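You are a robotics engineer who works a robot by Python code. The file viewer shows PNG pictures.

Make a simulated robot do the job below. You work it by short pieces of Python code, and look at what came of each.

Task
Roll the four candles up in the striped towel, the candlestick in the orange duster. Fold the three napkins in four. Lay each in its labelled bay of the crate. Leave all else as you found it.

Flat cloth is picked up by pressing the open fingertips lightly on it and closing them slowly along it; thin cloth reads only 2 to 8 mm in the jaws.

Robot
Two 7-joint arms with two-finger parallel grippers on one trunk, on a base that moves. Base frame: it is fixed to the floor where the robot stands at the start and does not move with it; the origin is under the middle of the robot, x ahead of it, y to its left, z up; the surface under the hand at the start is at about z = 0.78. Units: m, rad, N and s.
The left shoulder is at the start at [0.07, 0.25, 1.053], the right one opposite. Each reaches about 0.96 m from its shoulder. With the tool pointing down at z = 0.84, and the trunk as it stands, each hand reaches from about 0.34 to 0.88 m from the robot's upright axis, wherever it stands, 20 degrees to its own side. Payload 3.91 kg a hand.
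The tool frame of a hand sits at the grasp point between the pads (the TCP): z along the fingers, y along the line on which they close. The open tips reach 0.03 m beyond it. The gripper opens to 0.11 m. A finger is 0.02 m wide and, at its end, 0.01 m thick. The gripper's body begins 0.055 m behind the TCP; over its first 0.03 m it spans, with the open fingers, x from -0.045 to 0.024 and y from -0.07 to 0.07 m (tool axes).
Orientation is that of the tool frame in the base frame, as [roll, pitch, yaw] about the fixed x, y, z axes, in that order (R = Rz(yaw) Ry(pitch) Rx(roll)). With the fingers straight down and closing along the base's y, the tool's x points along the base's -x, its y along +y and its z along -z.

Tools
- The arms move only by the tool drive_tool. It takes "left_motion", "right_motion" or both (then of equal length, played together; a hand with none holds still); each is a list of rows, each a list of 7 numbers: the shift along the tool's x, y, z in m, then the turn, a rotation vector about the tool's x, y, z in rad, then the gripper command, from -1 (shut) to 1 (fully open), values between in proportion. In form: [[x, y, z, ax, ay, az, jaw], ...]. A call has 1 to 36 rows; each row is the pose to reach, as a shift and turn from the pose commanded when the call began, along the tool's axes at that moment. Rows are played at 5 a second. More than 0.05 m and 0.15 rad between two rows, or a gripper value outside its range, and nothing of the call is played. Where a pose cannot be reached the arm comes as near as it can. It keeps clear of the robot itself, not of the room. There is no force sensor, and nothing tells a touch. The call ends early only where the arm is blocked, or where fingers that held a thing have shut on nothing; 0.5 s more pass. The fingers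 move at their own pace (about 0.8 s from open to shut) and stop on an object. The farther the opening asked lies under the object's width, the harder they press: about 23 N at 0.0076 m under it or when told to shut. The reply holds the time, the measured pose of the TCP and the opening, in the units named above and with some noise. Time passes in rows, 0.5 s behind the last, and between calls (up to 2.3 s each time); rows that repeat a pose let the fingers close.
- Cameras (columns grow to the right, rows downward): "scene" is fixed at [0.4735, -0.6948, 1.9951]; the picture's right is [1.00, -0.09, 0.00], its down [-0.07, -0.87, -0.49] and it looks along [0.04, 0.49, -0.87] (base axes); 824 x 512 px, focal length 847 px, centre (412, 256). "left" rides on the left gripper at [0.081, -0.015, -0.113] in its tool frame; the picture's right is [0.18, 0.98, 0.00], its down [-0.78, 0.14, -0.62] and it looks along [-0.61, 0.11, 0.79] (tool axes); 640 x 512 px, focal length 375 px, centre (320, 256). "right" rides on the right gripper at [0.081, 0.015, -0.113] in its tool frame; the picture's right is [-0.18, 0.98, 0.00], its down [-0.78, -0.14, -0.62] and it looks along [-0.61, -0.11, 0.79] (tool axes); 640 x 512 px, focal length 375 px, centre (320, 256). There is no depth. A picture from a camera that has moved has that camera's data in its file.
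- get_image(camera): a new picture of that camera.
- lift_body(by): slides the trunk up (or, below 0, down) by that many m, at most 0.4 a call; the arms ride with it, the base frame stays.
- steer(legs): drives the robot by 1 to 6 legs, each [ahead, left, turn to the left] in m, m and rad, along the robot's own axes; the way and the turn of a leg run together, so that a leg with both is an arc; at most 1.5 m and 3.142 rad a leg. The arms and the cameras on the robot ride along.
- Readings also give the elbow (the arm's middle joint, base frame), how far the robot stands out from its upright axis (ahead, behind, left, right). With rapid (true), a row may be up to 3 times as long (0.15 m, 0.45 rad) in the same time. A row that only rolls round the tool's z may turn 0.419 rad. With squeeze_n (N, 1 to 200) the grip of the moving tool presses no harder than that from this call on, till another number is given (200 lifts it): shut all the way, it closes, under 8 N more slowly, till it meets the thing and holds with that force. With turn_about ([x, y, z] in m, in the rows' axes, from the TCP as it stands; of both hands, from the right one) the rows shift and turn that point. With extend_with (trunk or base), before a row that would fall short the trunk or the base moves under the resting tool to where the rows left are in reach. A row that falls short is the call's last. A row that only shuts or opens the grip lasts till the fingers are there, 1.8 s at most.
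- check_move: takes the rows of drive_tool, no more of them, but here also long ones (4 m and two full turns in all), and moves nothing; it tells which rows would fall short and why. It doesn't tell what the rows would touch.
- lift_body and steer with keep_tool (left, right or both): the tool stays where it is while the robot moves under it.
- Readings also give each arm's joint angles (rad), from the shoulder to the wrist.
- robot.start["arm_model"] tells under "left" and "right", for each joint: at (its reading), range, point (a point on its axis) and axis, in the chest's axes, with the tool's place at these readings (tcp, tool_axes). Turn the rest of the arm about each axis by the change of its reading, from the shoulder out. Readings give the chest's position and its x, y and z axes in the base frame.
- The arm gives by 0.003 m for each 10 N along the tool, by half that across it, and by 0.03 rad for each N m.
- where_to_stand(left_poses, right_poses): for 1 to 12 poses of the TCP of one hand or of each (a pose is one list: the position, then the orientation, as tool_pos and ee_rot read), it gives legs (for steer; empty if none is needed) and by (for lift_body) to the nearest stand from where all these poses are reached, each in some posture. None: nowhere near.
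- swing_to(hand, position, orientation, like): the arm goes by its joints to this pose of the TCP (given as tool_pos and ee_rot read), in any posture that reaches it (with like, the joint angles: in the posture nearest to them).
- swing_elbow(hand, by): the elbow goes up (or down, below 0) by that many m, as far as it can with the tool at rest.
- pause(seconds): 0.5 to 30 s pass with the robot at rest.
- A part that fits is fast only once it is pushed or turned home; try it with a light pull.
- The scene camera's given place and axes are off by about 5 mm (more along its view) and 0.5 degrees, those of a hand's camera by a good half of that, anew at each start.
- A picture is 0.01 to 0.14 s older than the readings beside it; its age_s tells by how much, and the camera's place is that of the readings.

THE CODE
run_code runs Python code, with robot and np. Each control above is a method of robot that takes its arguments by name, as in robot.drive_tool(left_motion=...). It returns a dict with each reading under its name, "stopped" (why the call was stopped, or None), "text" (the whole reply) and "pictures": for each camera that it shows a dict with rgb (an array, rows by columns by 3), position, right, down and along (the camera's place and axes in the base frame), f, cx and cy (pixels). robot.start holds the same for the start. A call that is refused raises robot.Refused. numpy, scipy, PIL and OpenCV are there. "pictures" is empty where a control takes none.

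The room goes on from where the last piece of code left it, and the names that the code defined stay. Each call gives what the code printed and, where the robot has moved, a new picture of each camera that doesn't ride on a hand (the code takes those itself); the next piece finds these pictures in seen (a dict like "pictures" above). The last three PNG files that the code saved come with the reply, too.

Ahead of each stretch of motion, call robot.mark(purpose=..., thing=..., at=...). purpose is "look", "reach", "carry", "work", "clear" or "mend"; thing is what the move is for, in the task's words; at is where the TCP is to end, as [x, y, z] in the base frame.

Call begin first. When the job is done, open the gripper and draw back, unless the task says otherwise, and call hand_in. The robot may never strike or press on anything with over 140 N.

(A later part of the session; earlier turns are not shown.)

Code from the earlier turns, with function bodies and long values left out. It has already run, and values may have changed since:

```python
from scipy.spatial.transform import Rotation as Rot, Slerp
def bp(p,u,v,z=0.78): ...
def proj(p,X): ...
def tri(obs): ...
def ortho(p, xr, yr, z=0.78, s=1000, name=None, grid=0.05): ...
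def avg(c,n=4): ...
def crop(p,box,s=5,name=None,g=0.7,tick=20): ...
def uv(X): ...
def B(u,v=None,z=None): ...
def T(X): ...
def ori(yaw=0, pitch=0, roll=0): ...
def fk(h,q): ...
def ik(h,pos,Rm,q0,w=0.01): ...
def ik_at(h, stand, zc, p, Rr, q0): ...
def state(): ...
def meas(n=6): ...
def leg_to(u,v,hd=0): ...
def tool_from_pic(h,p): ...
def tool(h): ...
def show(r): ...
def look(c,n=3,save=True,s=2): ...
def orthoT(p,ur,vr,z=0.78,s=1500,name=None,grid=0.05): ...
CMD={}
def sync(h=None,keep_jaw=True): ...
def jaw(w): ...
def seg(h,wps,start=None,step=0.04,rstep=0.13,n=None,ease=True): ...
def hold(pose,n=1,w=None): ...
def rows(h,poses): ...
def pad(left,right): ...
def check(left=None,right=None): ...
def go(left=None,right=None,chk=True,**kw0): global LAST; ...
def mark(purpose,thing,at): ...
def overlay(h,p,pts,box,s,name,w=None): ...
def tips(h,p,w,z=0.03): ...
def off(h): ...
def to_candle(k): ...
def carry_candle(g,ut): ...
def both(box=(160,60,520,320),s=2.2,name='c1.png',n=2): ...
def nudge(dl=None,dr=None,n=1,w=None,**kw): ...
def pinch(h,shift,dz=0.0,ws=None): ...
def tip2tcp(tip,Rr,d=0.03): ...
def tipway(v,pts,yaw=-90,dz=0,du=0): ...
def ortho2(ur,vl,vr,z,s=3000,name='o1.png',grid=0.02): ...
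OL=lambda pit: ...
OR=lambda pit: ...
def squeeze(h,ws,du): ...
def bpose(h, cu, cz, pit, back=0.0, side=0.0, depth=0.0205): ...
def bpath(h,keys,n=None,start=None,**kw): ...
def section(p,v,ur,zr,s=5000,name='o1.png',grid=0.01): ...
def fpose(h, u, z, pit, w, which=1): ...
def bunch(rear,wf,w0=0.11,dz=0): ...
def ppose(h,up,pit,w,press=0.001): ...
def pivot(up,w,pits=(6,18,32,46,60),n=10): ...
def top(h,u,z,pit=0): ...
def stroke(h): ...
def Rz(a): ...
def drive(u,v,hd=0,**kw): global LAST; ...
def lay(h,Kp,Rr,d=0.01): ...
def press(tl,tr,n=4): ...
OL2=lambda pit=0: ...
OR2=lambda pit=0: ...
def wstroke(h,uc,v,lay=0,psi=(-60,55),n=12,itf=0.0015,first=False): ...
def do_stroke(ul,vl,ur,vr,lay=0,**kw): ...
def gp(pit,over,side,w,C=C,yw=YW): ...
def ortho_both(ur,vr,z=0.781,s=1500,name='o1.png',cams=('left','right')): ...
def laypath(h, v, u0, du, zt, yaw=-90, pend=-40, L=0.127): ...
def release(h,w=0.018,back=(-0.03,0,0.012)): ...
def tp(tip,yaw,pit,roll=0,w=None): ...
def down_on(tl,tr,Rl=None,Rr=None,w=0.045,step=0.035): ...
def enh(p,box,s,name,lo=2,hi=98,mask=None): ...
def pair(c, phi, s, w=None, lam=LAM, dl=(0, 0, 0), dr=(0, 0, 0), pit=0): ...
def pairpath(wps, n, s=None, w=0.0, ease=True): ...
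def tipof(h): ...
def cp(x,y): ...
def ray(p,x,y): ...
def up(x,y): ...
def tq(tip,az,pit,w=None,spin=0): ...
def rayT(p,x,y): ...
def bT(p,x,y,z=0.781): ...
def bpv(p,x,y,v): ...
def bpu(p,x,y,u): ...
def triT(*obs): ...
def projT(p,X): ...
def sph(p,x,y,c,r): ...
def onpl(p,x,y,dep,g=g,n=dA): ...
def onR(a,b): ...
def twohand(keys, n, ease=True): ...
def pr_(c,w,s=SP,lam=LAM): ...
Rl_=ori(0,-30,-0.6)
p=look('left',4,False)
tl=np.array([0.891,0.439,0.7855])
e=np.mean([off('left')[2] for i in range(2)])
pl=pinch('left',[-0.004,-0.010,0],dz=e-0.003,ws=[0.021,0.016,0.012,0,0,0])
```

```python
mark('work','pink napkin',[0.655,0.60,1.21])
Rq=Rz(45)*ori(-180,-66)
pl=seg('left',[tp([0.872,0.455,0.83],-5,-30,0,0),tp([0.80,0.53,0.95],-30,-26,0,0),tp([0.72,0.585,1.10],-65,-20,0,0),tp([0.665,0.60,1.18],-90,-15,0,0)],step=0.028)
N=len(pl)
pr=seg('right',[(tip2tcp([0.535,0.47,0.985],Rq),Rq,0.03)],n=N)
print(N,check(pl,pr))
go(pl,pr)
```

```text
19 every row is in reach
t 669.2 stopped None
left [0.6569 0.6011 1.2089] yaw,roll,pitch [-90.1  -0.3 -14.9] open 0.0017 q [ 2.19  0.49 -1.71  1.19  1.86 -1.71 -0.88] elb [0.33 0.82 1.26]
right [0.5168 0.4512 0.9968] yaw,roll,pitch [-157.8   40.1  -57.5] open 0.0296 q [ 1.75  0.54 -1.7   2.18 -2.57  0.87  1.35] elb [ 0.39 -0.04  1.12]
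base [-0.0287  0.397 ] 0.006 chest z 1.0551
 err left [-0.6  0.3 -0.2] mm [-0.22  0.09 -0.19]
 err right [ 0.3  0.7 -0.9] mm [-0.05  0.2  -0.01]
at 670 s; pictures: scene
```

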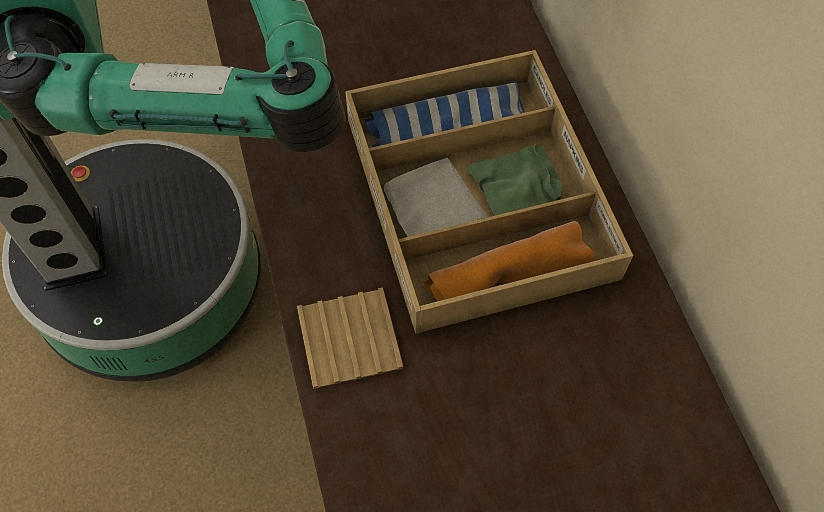

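```python
pR=look('right',1,False);pl_=look('left',1,False)
crop(pR,(180,0,500,260),3.4,'b.png',g=0.7,tick=20)
crop(pl_,(130,0,420,260),3.6,'a.png',g=0.7,tick=20)
```

```text
at 671 s; pictures: b.png, a.png
```

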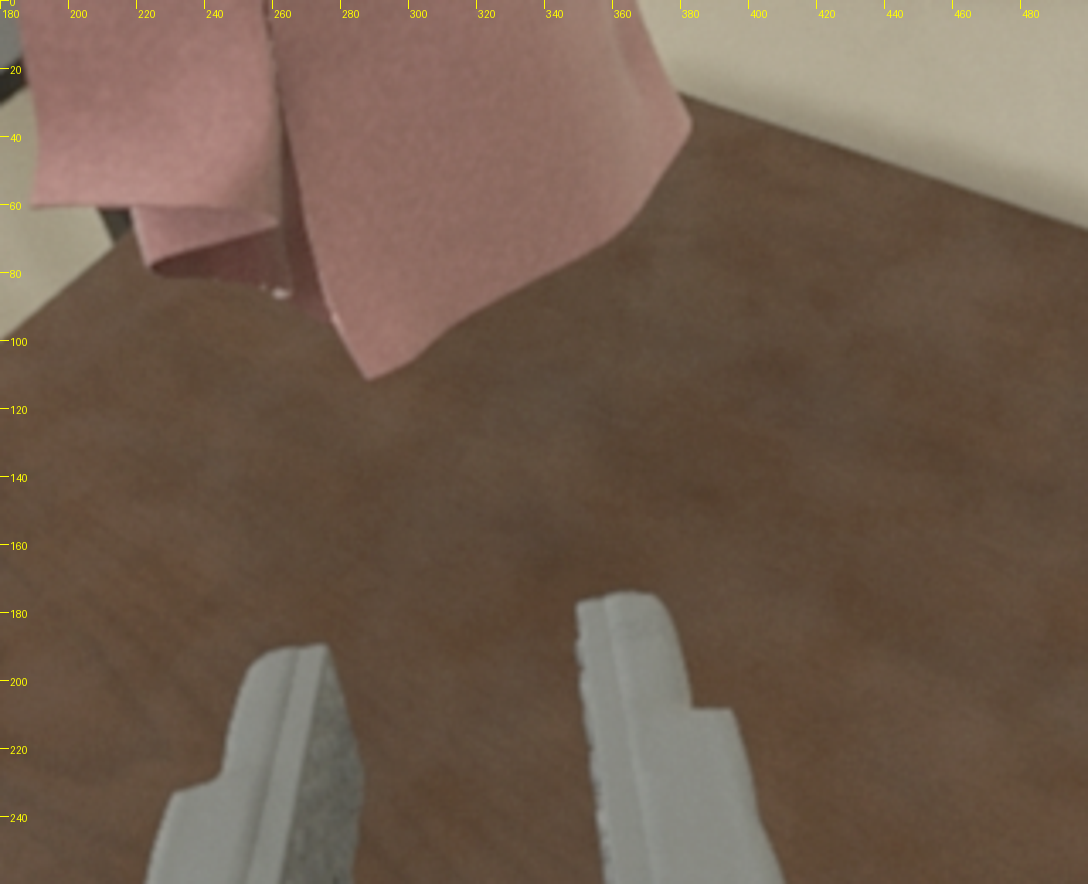

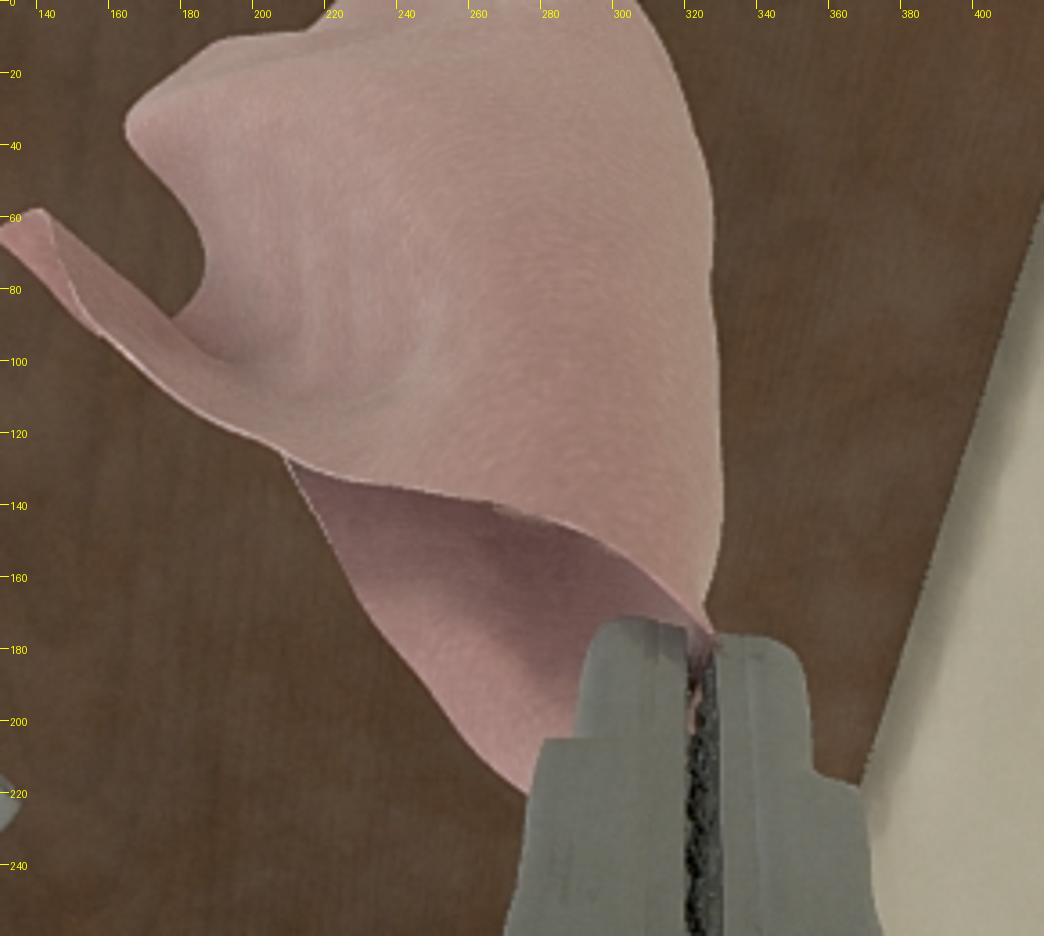

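```python
pR=look('right',3,False);pl_=look('left',3,False)
crop(pR,(150,0,420,140),4.5,'b.png',g=0.7,tick=10)
crop(pl_,(90,0,350,200),4.5,'a.png',g=0.7,tick=10)
g=tipof('left');print(g)
```

```text
[0.6644 0.6001 1.1798]
at 671 s; pictures: b.png, a.png
```

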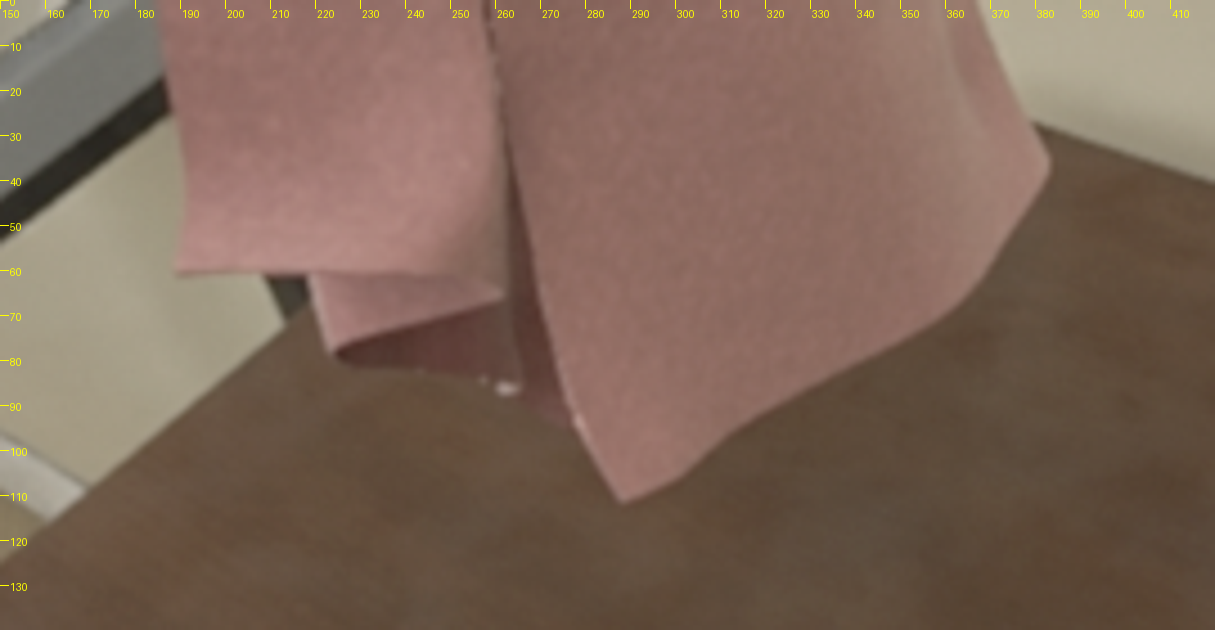

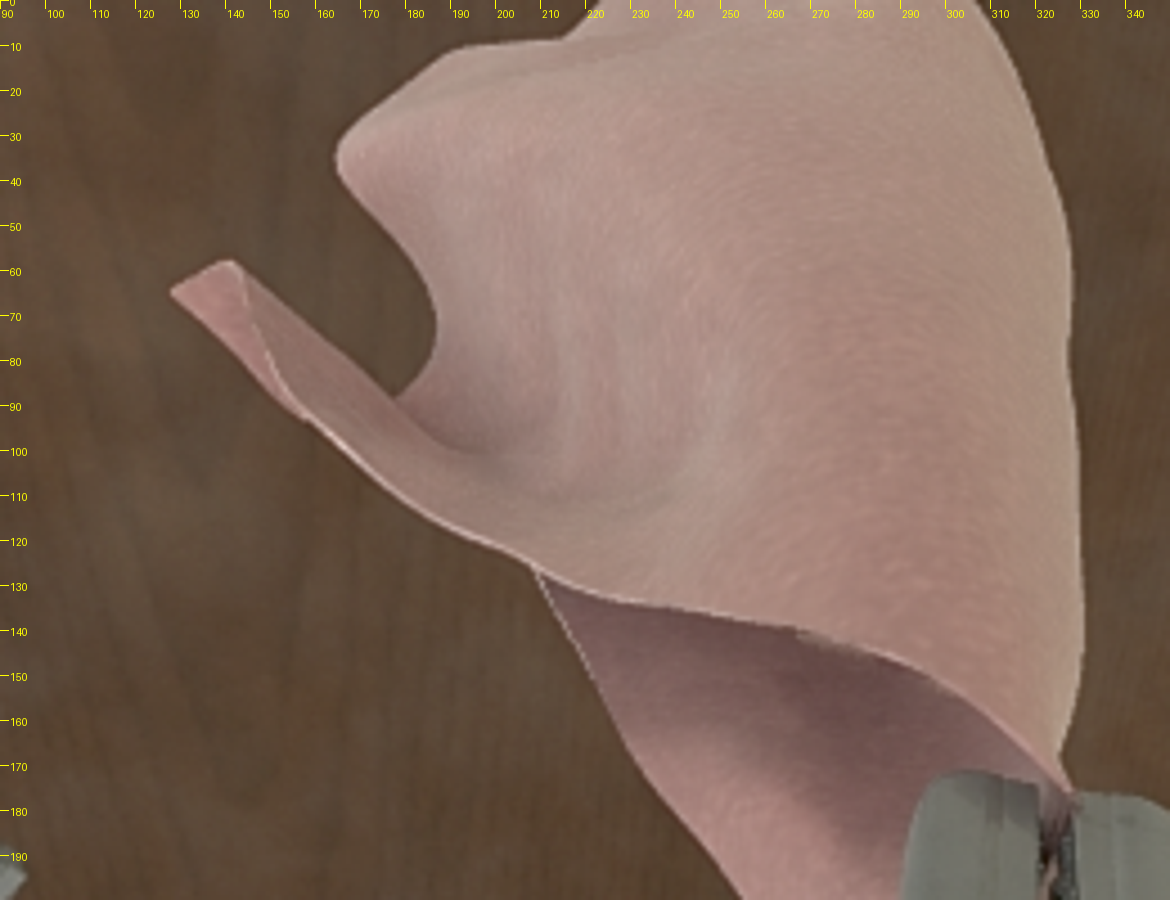

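```python
Ls={'tip':(128,65),'bend':(141,58),'valley':(177,88),'flute':(165,34),'e':(158,93),'x':(209,127),'x2':(232,170)}
Rs={'c':(188,60),'cb':(191,45),'v':(260,65),'f':(223,78),'A':(288,111),'D':(383,37),'k':(363,68),'top':(185,5)}
for a,la in Ls.items():
    for b,rb in Rs.items():
        X,e=triT((pl_,*la),(pR,*rb))
        if e[0]<0.006: print(a,b,X.round(3),(X-g).round(3),round(e[0],4),np.linalg.norm(X-g).round(3))
for b,rb in Rs.items():
    o,d=rayT(pR,*rb);print(b,[(o+d/np.linalg.norm(d[:2])*s).round(3) for s in (0.22,0.26,0.30)],[round(float(np.linalg.norm(o+d/np.linalg.norm(d[:2])*s-g)),3) for s in (0.22,0.26,0.30)])
```

```text
tip c [0.567 0.599 0.99 ] [-0.097 -0.002 -0.19 ] 0.0008 0.214
tip cb [0.57  0.599 0.996] [-0.094 -0.001 -0.184] 0.0019 0.207
tip top [0.575 0.602 1.013] [-0.089  0.002 -0.167] 0.005 0.189
bend c [0.573 0.605 0.985] [-0.092  0.004 -0.194] 0.0039 0.215
bend cb [0.576 0.605 0.992] [-0.088  0.005 -0.188] 0.0011 0.208
bend f [0.578 0.598 0.969] [-0.087 -0.003 -0.211] 0.0035 0.228
bend top [0.581 0.608 1.01 ] [-0.083  0.008 -0.17 ] 0.0023 0.19
valley v [0.6   0.58  0.971] [-0.064 -0.02  -0.209] 0.0003 0.22
valley A [0.6   0.569 0.938] [-0.064 -0.031 -0.242] 0.0023 0.252
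flute cb [0.589 0.622 0.98 ] [-0.076  0.022 -0.199] 0.0054 0.214
flute f [0.592 0.616 0.954] [-0.073  0.016 -0.225] 0.0007 0.237
flute top [0.594 0.625 1.001] [-0.071  0.024 -0.179] 0.0015 0.194
e v [0.59  0.574 0.977] [-0.074 -0.026 -0.203] 0.0053 0.218
x2 D [0.644 0.516 0.982] [-0.02  -0.085 -0.197] 0.0013 0.216
c [array([0.564, 0.594, 0.993]), array([0.58 , 0.63 , 0.971]), array([0.595, 0.667, 0.948])] [0.212, 0.228, 0.251]
cb [array([0.569, 0.592, 1.   ]), array([0.585, 0.628, 0.978]), array([0.602, 0.664, 0.957])] [0.204, 0.218, 0.24]
v [array([0.598, 0.576, 0.974]), array([0.619, 0.609, 0.948]), array([0.641, 0.643, 0.922])] [0.218, 0.236, 0.262]
f [array([0.577, 0.588, 0.975]), array([0.595, 0.623, 0.949]), array([0.613, 0.659, 0.923])] [0.223, 0.242, 0.268]
A [array([0.604, 0.571, 0.935]), array([0.627, 0.604, 0.902]), array([0.651, 0.636, 0.869])] [0.254, 0.28, 0.313]
D [array([0.653, 0.524, 0.974]), array([0.685, 0.548, 0.948]), array([0.717, 0.572, 0.922])] [0.22, 0.239, 0.265]
k [array([0.645, 0.534, 0.955]), array([0.675, 0.56 , 0.926]), array([0.706, 0.586, 0.896])] [0.235, 0.257, 0.287]
top [array([0.574, 0.589, 1.019]), array([0.592, 0.625, 1.001]), array([0.61 , 0.661, 0.983])] [0.185, 0.195, 0.213]
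at 671 s; pictures: none, as the robot has not moved
```

```python
mark('reach','pink napkin',[0.63,0.495,1.0])
RL=Rz(72)*ori(-90,-15)
pl=seg('left',[(tip2tcp([0.665,0.60,1.18],RL),RL,0)],rstep=0.11)
N=len(pl)
pr=seg('right',[(tip2tcp([0.595,0.46,1.005],Rq),Rq,0.04)],n=N)
print(N,check(pl,pr))
go(pl,pr)
```

```text
13 every row is in reach
t 674.3 stopped None
left [0.6622 0.5933 1.2093] yaw,roll,pitch [-18.4  14.   -4.9] open 0.0017 q [ 2.23  0.3  -1.9   0.98  1.89 -1.9   0.26] elb [0.35 0.75 1.29]
right [0.5769 0.4404 1.017 ] yaw,roll,pitch [-157.5   40.   -57.6] open 0.0386 q [ 1.8   0.55 -1.72  2.02 -2.45  0.72  1.22] elb [ 0.39 -0.05  1.13]
base [-0.0287  0.397 ] 0.006 chest z 1.0562
 err left [-0.1  0.5  0.3] mm [-0.11 -0.08  0.07]
 err right [ 0.3  0.1 -0.7] mm [-0.25 -0.05  0.03]
at 675 s; pictures: scene
```

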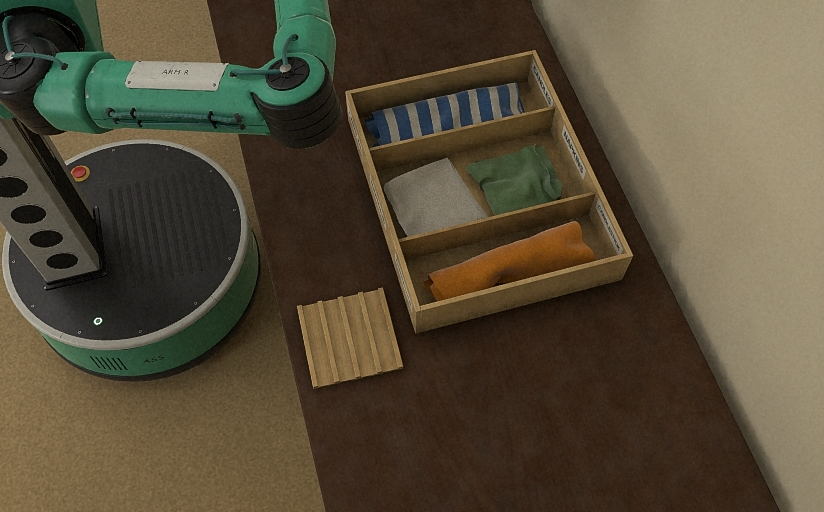

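```python
pR=look('right',1,False);pl_=look('left',1,False)
crop(pR,(180,0,460,260),3.6,'b.png',g=0.7,tick=10)
crop(pl_,(30,0,350,240),3.6,'a.png',g=0.7,tick=10)
```

```text
at 675 s; pictures: b.png, a.png
```

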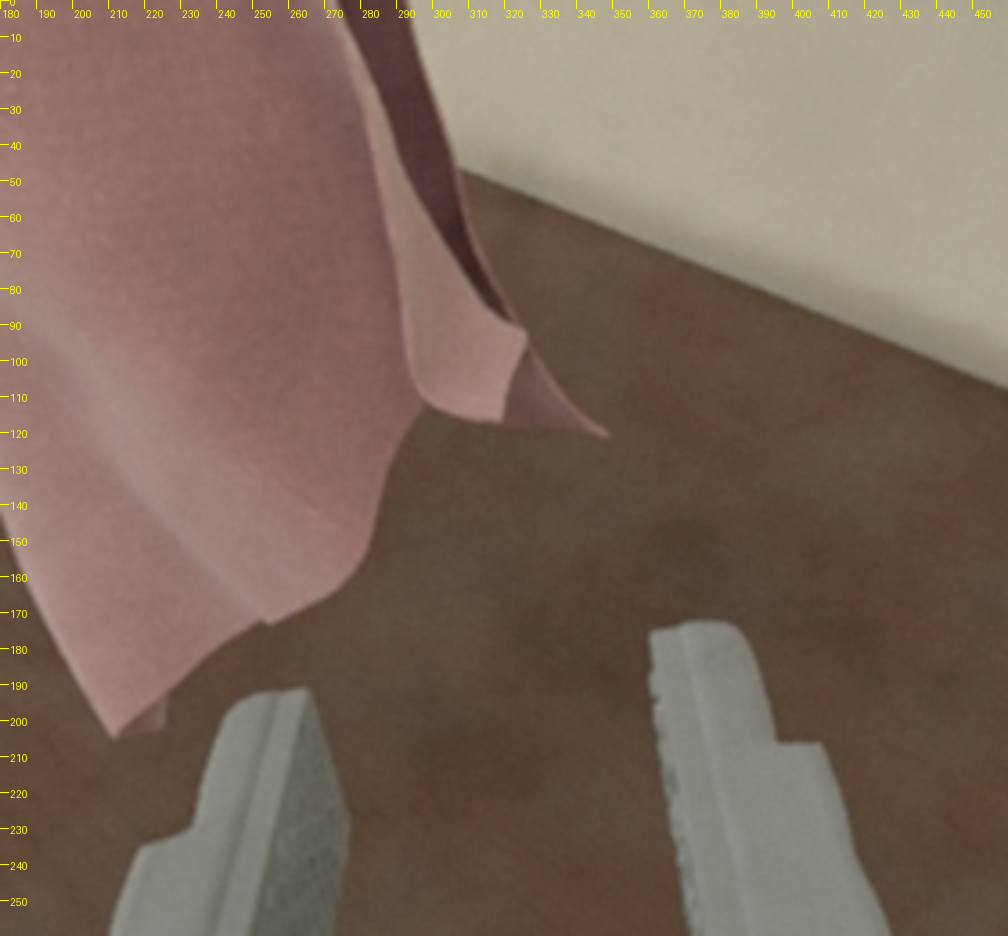

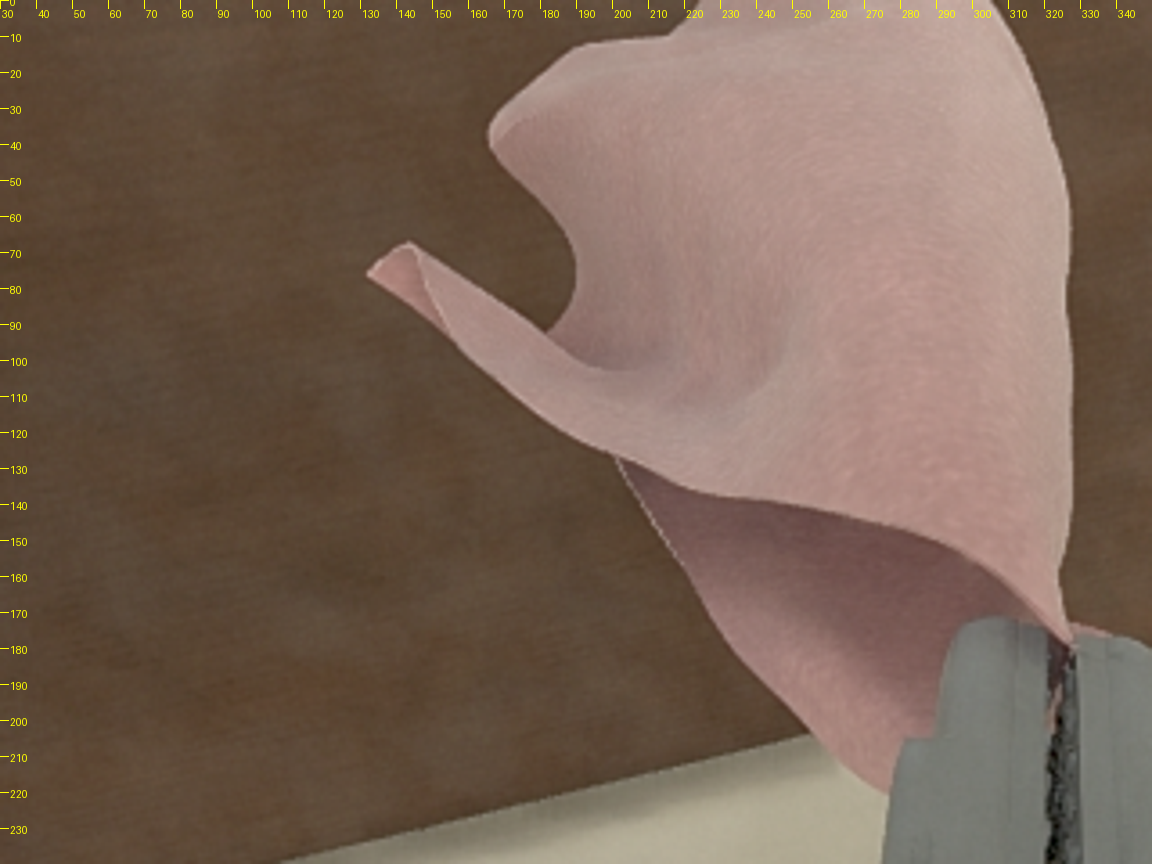

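```python
pR=look('right',3,False);pl_=look('left',3,False)
crop(pR,(240,20,380,180),5,'b.png',g=0.7,tick=10)
crop(pl_,(110,40,250,160),6,'a.png',g=0.7,tick=10)
Rg=Rq;zt=T(Rg.apply([0,0,1]));yt=T(Rg.apply([0,1,0]));xt=T(Rg.apply([1,0,0]));tr=tipof('right')
Ls={'tip':(132,76),'bend':(143,67),'valley':(182,92),'flute':(166,37),'e':(156,95),'x':(201,127),'x2':(232,180)}
Rs={'c':(326,92),'c2':(319,117),'b':(296,109),'e':(295,52),'D':(349,121),'f':(282,152),'f2':(254,172)}
for a,la in Ls.items():
    for b,rb in Rs.items():
        X,e=triT((pl_,*la),(pR,*rb))
        if e[0]<0.004: print(a,b,X.round(3),np.round([(X-tr)@xt,(X-tr)@yt,(X-tr)@zt],4),round(e[0],4),np.linalg.norm(X-g).round(3))
```

```text
tip c2 [0.645 0.507 0.99 ] [0.0149 0.002  0.068 ] 0.0006 0.212
tip b [0.639 0.511 1.002] [ 0.0249 -0.0054  0.062 ] 0.0033 0.201
bend b [0.639 0.518 0.995] [ 0.021  -0.0096  0.0695] 0.0004 0.204
valley c2 [0.67  0.534 0.958] [0.0008 0.0007 0.1152] 0.001 0.231
valley e [0.661 0.538 1.007] [ 0.0438 -0.0088  0.0916] 0.0034 0.184
flute f [0.631 0.536 0.957] [-0.0108 -0.0281  0.0914] 0.0017 0.234
e c [0.662 0.517 0.989] [0.0222 0.0067 0.0861] 0.0014 0.208
e e [0.653 0.523 1.019] [ 0.0481 -0.004   0.072 ] 0.0001 0.179
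e D [0.671 0.512 0.962] [-0.0016  0.0167  0.099 ] 0.0027 0.235
at 675 s; pictures: b.png, a.png
```

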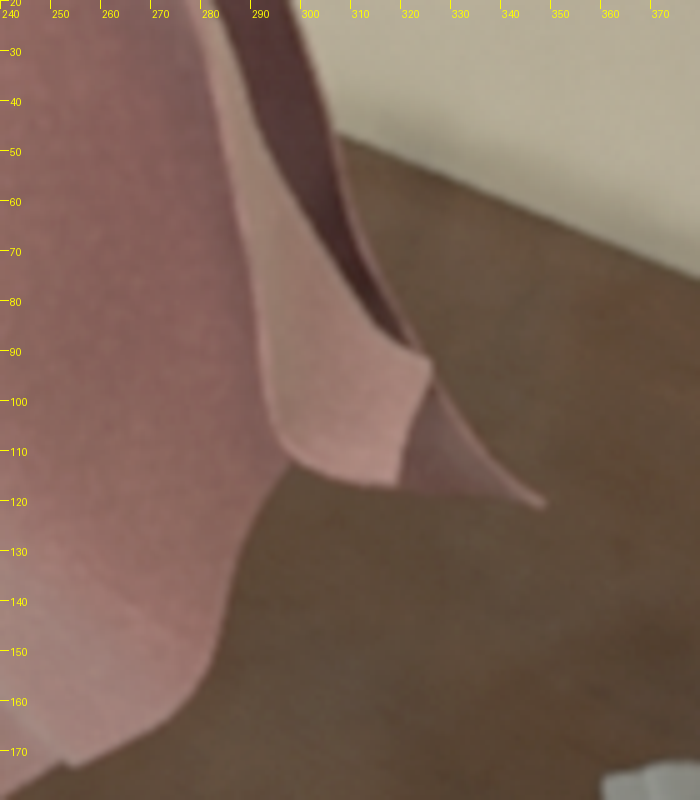

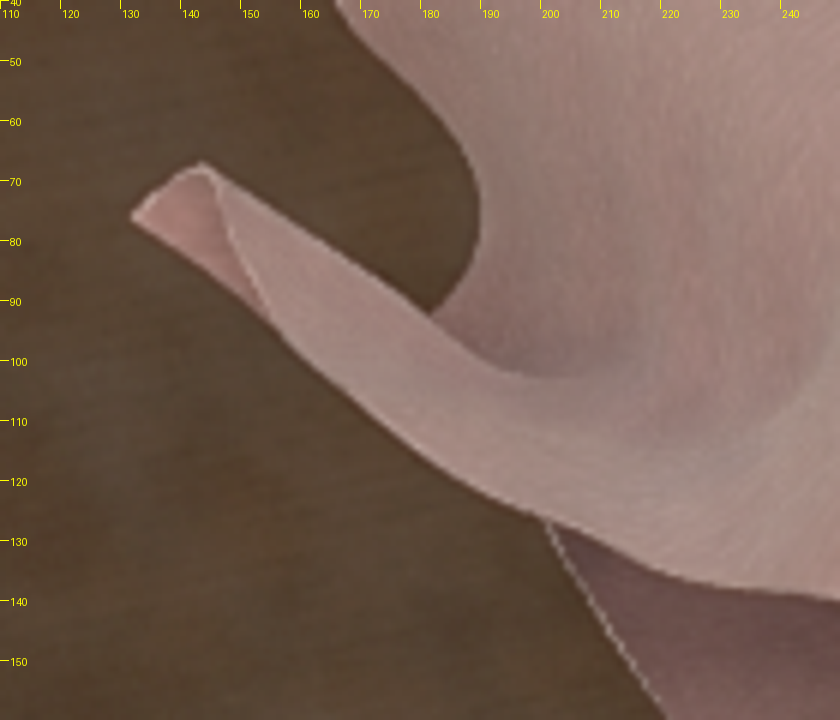

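```python
p0=CMD['right'][0].copy();lat=0.0255*xt-0.003*yt
pr=seg('right',[(p0+lat*0.9+0.045*zt,Rg,0.028),(p0+lat+0.089*zt,Rg,0.028)],n=7)
go(None,pr)
crop(look('right',1,False),(200,60,420,290),3.5,'b.png',g=0.7,tick=10)
crop(look('left',1,False),(60,20,260,180),4,'a.png',g=0.7,tick=10)
```

```text
t 677.8 stopped None
left [0.6627 0.5936 1.2094] yaw,roll,pitch [-18.5  14.   -4.9] open 0.0017 q [ 2.24  0.29 -1.92  0.97  1.91 -1.9   0.25] elb [0.35 0.75 1.29]
right [0.6399 0.5087 1.0046] yaw,roll,pitch [-158.1   40.3  -58. ] open 0.0278 q [ 1.76  0.35 -1.73  1.74 -2.43  0.64  1.18] elb [0.42 0.03 1.12]
base [-0.0287  0.397 ] 0.006 chest z 1.0552
 err left [-0.   0.8  0.3] mm [-0.14 -0.09  0.02]
 err right [ 0.7  1.1 -0.6] mm [ 0.25  0.04 -0.01]
at 678 s; pictures: scene, b.png, a.png
```

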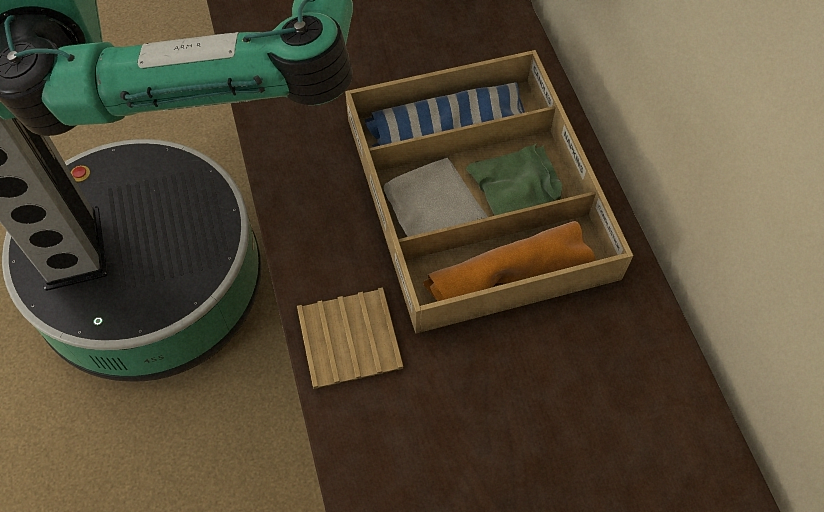

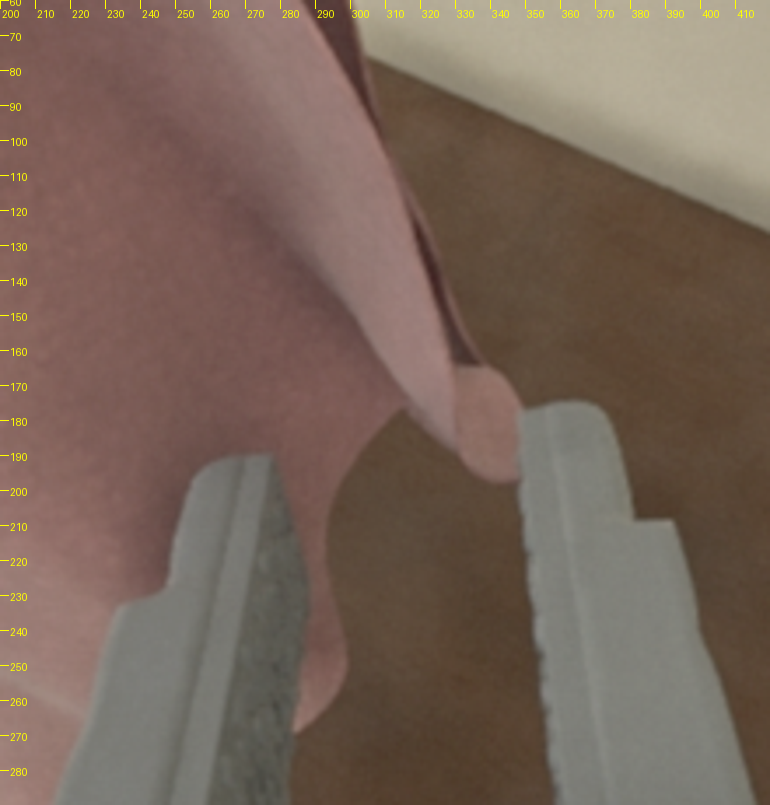

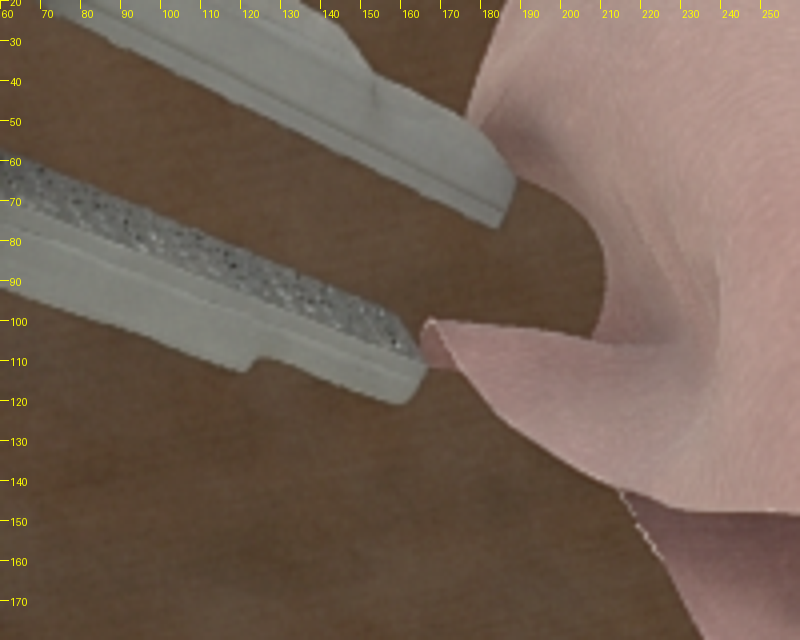

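```python
p0=CMD['right'][0].copy()
pr=[[p0-0.008*zt+0.002*yt,Rg,0.032],[p0-0.019*zt+0.008*yt,Rg,0.04],[p0-0.024*zt+0.012*yt,Rg,0.04]]
go(None,pr)
```

```text
t 678.9 stopped None
left [0.6628 0.5932 1.2093] yaw,roll,pitch [-18.5  14.   -4.9] open 0.0017 q [ 2.24  0.3  -1.92  0.98  1.91 -1.89  0.25] elb [0.35 0.75 1.29]
right [0.6323 0.4843 1.0147] yaw,roll,pitch [-158.2   40.2  -58. ] open 0.0397 q [ 1.79  0.41 -1.74  1.79 -2.41  0.63  1.17] elb [0.41 0.01 1.13]
base [-0.0287  0.397 ] 0.006 chest z 1.0563
 err left [-0.   0.8  0.3] mm [-0.14 -0.08  0.03]
 err right [ 0.5  1.3 -0.2] mm [ 0.24  0.11 -0.01]
at 679 s; pictures: scene
```

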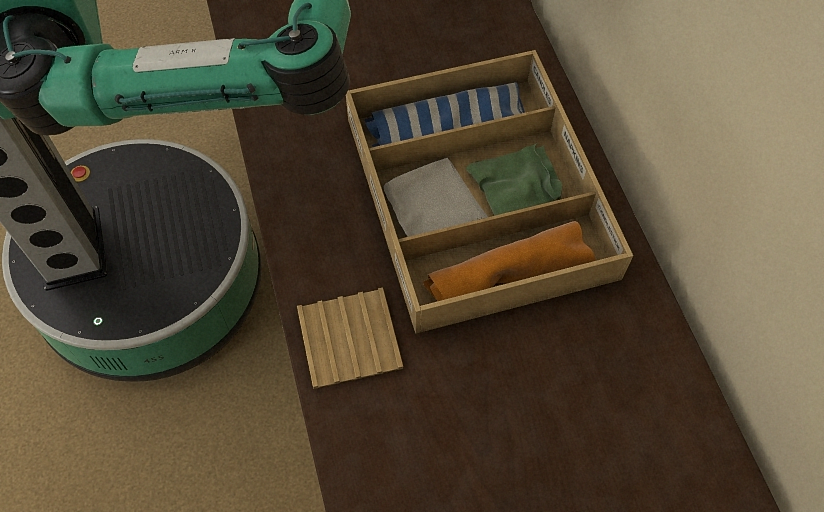

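```python
pR=look('right',2,False);pl_=look('left',2,False)
crop(pR,(200,60,420,290),3.5,'b.png',g=0.7,tick=10)
crop(pl_,(60,20,260,180),4,'a.png',g=0.7,tick=10)
```

```text
at 679 s; pictures: b.png, a.png
```

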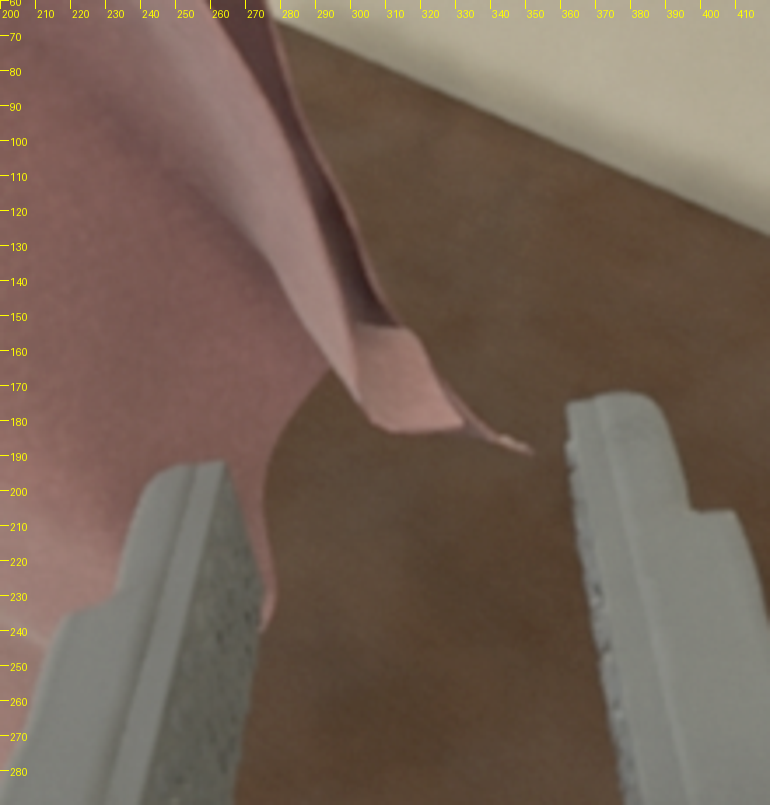

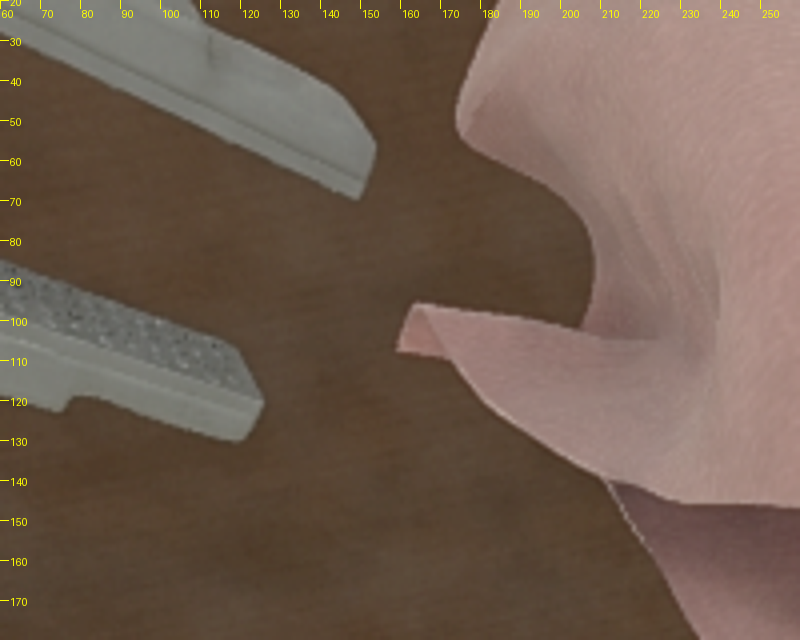

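```python
tr=tipof('right')
for nm,a,b in [('tip',(159,107),(332,181)),('bend',(164,96),(305,180)),('up',(180,120),(290,120)),('valley',(205,102),(295,164)),('flute',(174,50),(278,230))]:
    X,e=triT((pl_,*a),(pR,*b));print(nm,X.round(3),np.round([(X-tr)@xt,(X-tr)@yt,(X-tr)@zt],4),round(e[0],4),np.linalg.norm(X-g).round(3))
```

```text
tip [0.671 0.517 0.988] [-0.0037  0.0053  0.0264] 0.0004 0.21
bend [0.662 0.525 0.993] [ 0.0011 -0.0069  0.0232] 0.0001 0.201
up [0.671 0.534 1.02 ] [ 0.0307 -0.0065  0.0247] 0.0014 0.173
valley [0.678 0.552 0.973] [-0.0049 -0.0146  0.0593] 0.0009 0.213
flute [0.641 0.539 0.957] [-0.0332 -0.0316  0.0343] 0.0018 0.232
at 679 s; pictures: none, as the robot has not moved
```

```python
p0=CMD['right'][0].copy();lat=0.007*xt-0.001*yt
pr=seg('right',[(p0+lat+0.044*zt,Rg,0.034)],n=4)
go(None,pr)
crop(look('right',1,False),(200,60,420,290),3,'b.png',g=0.7,tick=10)
crop(look('left',1,False),(90,20,290,180),3.5,'a.png',g=0.7,tick=10)
```

```text
t 680.5 stopped None
left [0.6628 0.5936 1.2093] yaw,roll,pitch [-18.5  14.   -4.9] open 0.0017 q [ 2.24  0.3  -1.92  0.98  1.91 -1.89  0.26] elb [0.35 0.75 1.29]
right [0.6628 0.5159 1.0021] yaw,roll,pitch [-157.9   40.1  -58. ] open 0.0339 q [ 1.76  0.32 -1.75  1.65 -2.4   0.58  1.15] elb [0.42 0.04 1.13]
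base [-0.0287  0.397 ] 0.006 chest z 1.0569
 err left [-0.   0.7  0.3] mm [-0.14 -0.09  0.02]
 err right [ 1.   1.3 -0.9] mm [-0.   -0.19 -0.03]
at 680 s; pictures: scene, b.png, a.png
```

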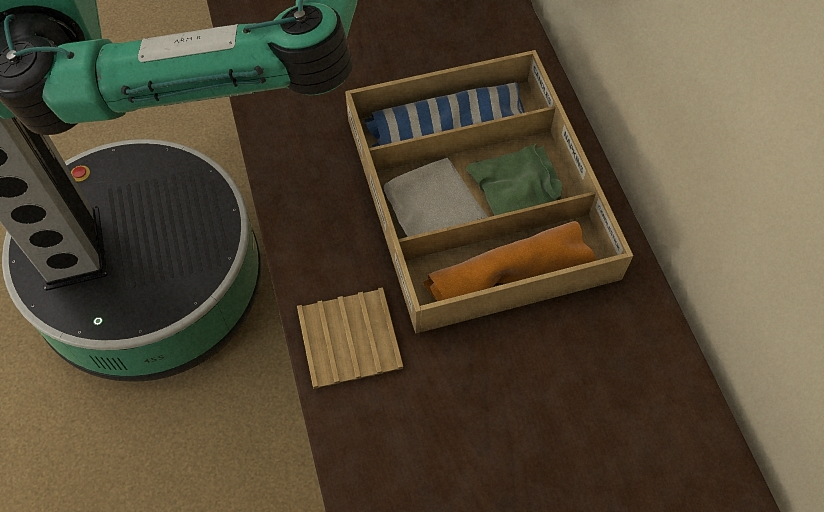

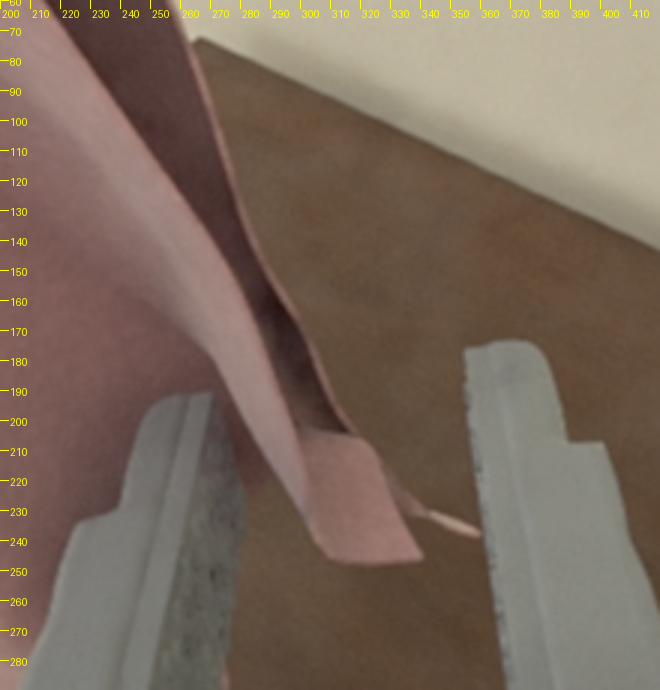

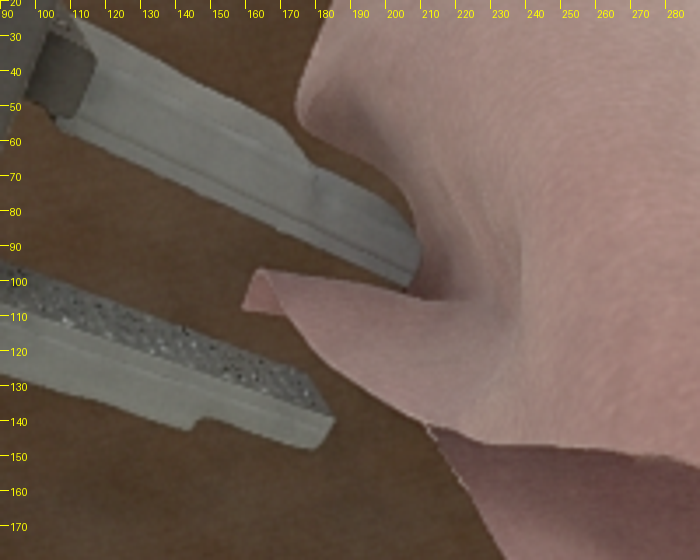

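```python
p0=CMD['right'][0].copy()
go(None,[[p0-0.002*yt,Rg,0.02],[p0-0.005*yt,Rg,0.0],[p0-0.005*yt,Rg,0.0],[p0-0.005*yt,Rg,0.0]])
mark('work','pink napkin',[0.70,0.39,1.12])
RRf=ori(-100,-15);RLf=ori(25,-15)
def mixR(a,b,f): return Rot.from_rotvec((b*a.inv()).as_rotvec()*f)*a
pl,pr,D=twohand([([0.675,0.603,1.16],mixR(RL,RLf,0.35),[0.688,0.47,1.005],mixR(Rg,RRf,0.35)),([0.69,0.607,1.125],mixR(RL,RLf,0.7),[0.698,0.415,1.045],mixR(Rg,RRf,0.7)),([0.71,0.61,1.095],RLf,[0.705,0.39,1.093],RRf)],None)
print(len(pl),D,check(pl,pr))
go(pl,pr)
```

```text
t 682.1 stopped None
left [0.6626 0.5935 1.2094] yaw,roll,pitch [-18.5  14.   -4.9] open 0.0017 q [ 2.24  0.3  -1.92  0.98  1.91 -1.89  0.26] elb [0.35 0.75 1.29]
right [0.659  0.5182 1.0025] yaw,roll,pitch [-157.9   40.2  -58. ] open 0.0017 q [ 1.76  0.31 -1.74  1.66 -2.41  0.6   1.15] elb [0.42 0.04 1.13]
base [-0.0287  0.397 ] 0.006 chest z 1.0569
 err left [0.1 1.  0.3] mm [-0.15 -0.08  0.02]
 err right [ 0.5  0.2 -0.6] mm [-0.02 -0.15 -0.02]
11 [0.201 0.203 0.203 0.205 0.205 0.206 0.207 0.209 0.213 0.217 0.22 ] every row is in reach
t 685.1 stopped None
left [0.7024 0.6105 1.1236] yaw,roll,pitch [ 24.9  -0.  -15.1] open 0.002 q [ 2.15  0.48 -1.93  1.19  1.91 -1.49  1.08] elb [0.34 0.82 1.25]
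right [0.6988 0.3912 1.1225] yaw,roll,pitch [-100.2   -0.3  -15. ] open 0.0017 q [ 2.13  0.09 -1.9   0.99 -1.17  1.49 -0.56] elb [0.39 0.13 1.26]
base [-0.0287  0.397 ] 0.006 chest z 1.0562
 err left [-0.9  1.5 -0. ] mm [ 0.04 -0.08 -0.03]
 err right [0.6 0.7 0. ] mm [-0.16 -0.16 -0.23]
at 686 s; pictures: scene
```

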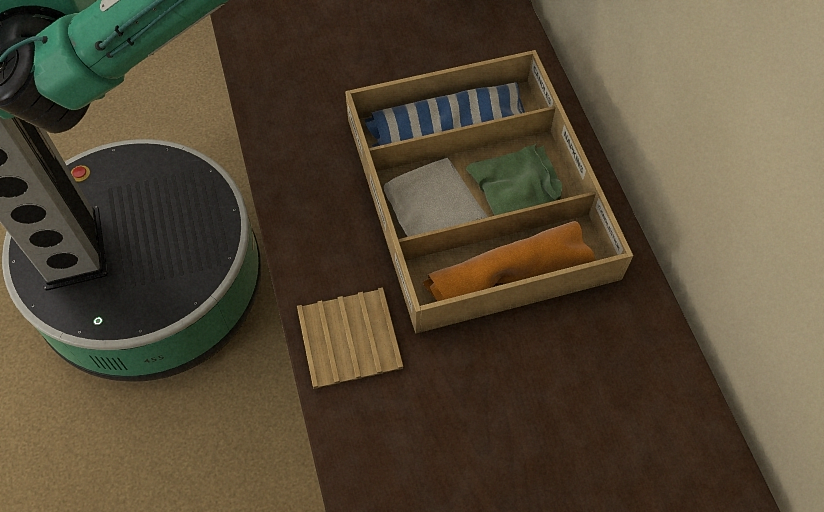

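```python
both((40,0,560,330),1.5,'c1.png',n=1)
```

```text
at 687 s; pictures: c1.png
```

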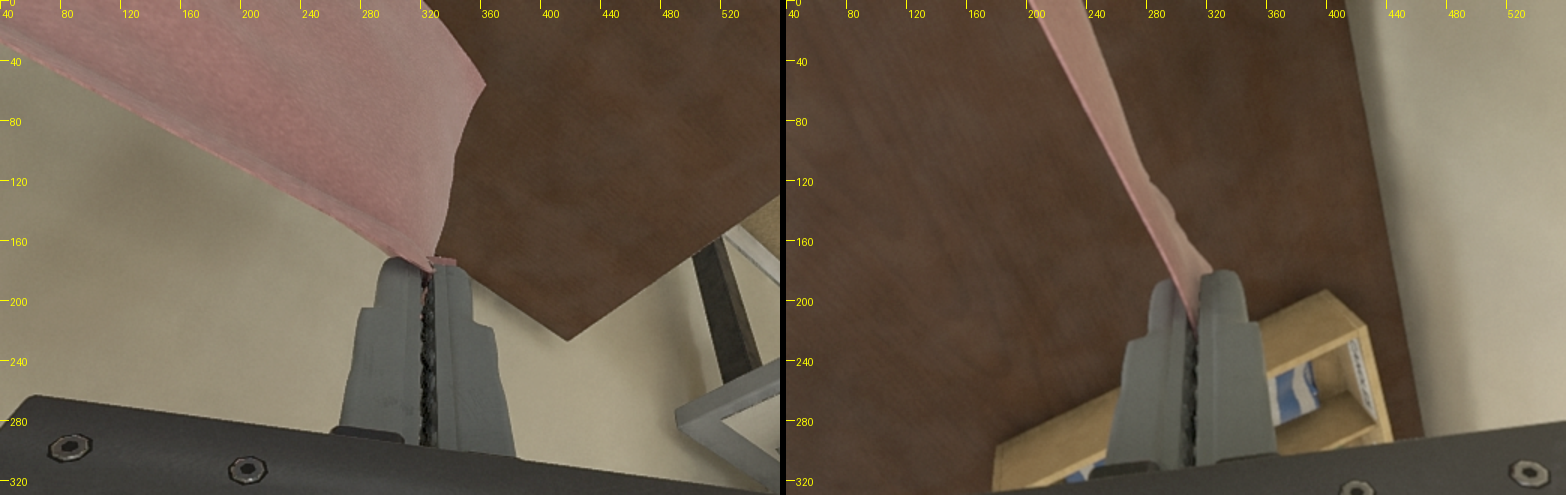

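```python
mark('work','pink napkin',[0.40,0.39,0.825])
vl,vr=0.61,0.39
keys=[]
for u,z,pt in [(0.735,1.062,-15),(0.70,1.03,-15),(0.625,0.982,-15),(0.545,0.925,-14),(0.475,0.868,-13),(0.428,0.82,-13),(0.408,0.795,-14)]:
    keys.append(([u+0.005,vl,z+0.002],ori(25,pt),[u,vr,z],ori(-100,pt)))
pl,pr,D=twohand(keys,21)
print(D,check(pl,pr))
go(pl,pr)
both((0,0,640,330),1.25,'c1.png',n=1)
```

```text
[0.22 0.22 0.22 0.22 0.22 0.22 0.22 0.22 0.22 0.22 0.22 0.22 0.22 0.22
 0.22 0.22 0.22 0.22 0.22 0.22 0.22] every row is in reach
t 692.5 stopped None
left [0.4061 0.6111 0.8253] yaw,roll,pitch [ 24.8  -0.3 -14.1] open 0.002 q [ 1.96  0.89 -2.17  2.38  1.27 -1.17  1.95] elb [0.29 0.95 1.15]
right [0.402 0.391 0.825] yaw,roll,pitch [-100.2   -0.3  -13.8] open 0.0017 q [ 2.06  0.17 -2.16  2.16 -1.67  0.99  0.56] elb [0.4  0.1  1.23]
base [-0.0287  0.397 ] 0.006 chest z 1.0556
 err left [ 0.1  0.9 -0.9] mm [-0.12 -0.01 -0.22]
 err right [0.4 0.9 0.1] mm [-0.08  0.14 -0.26]
at 693 s; pictures: scene, c1.png
```

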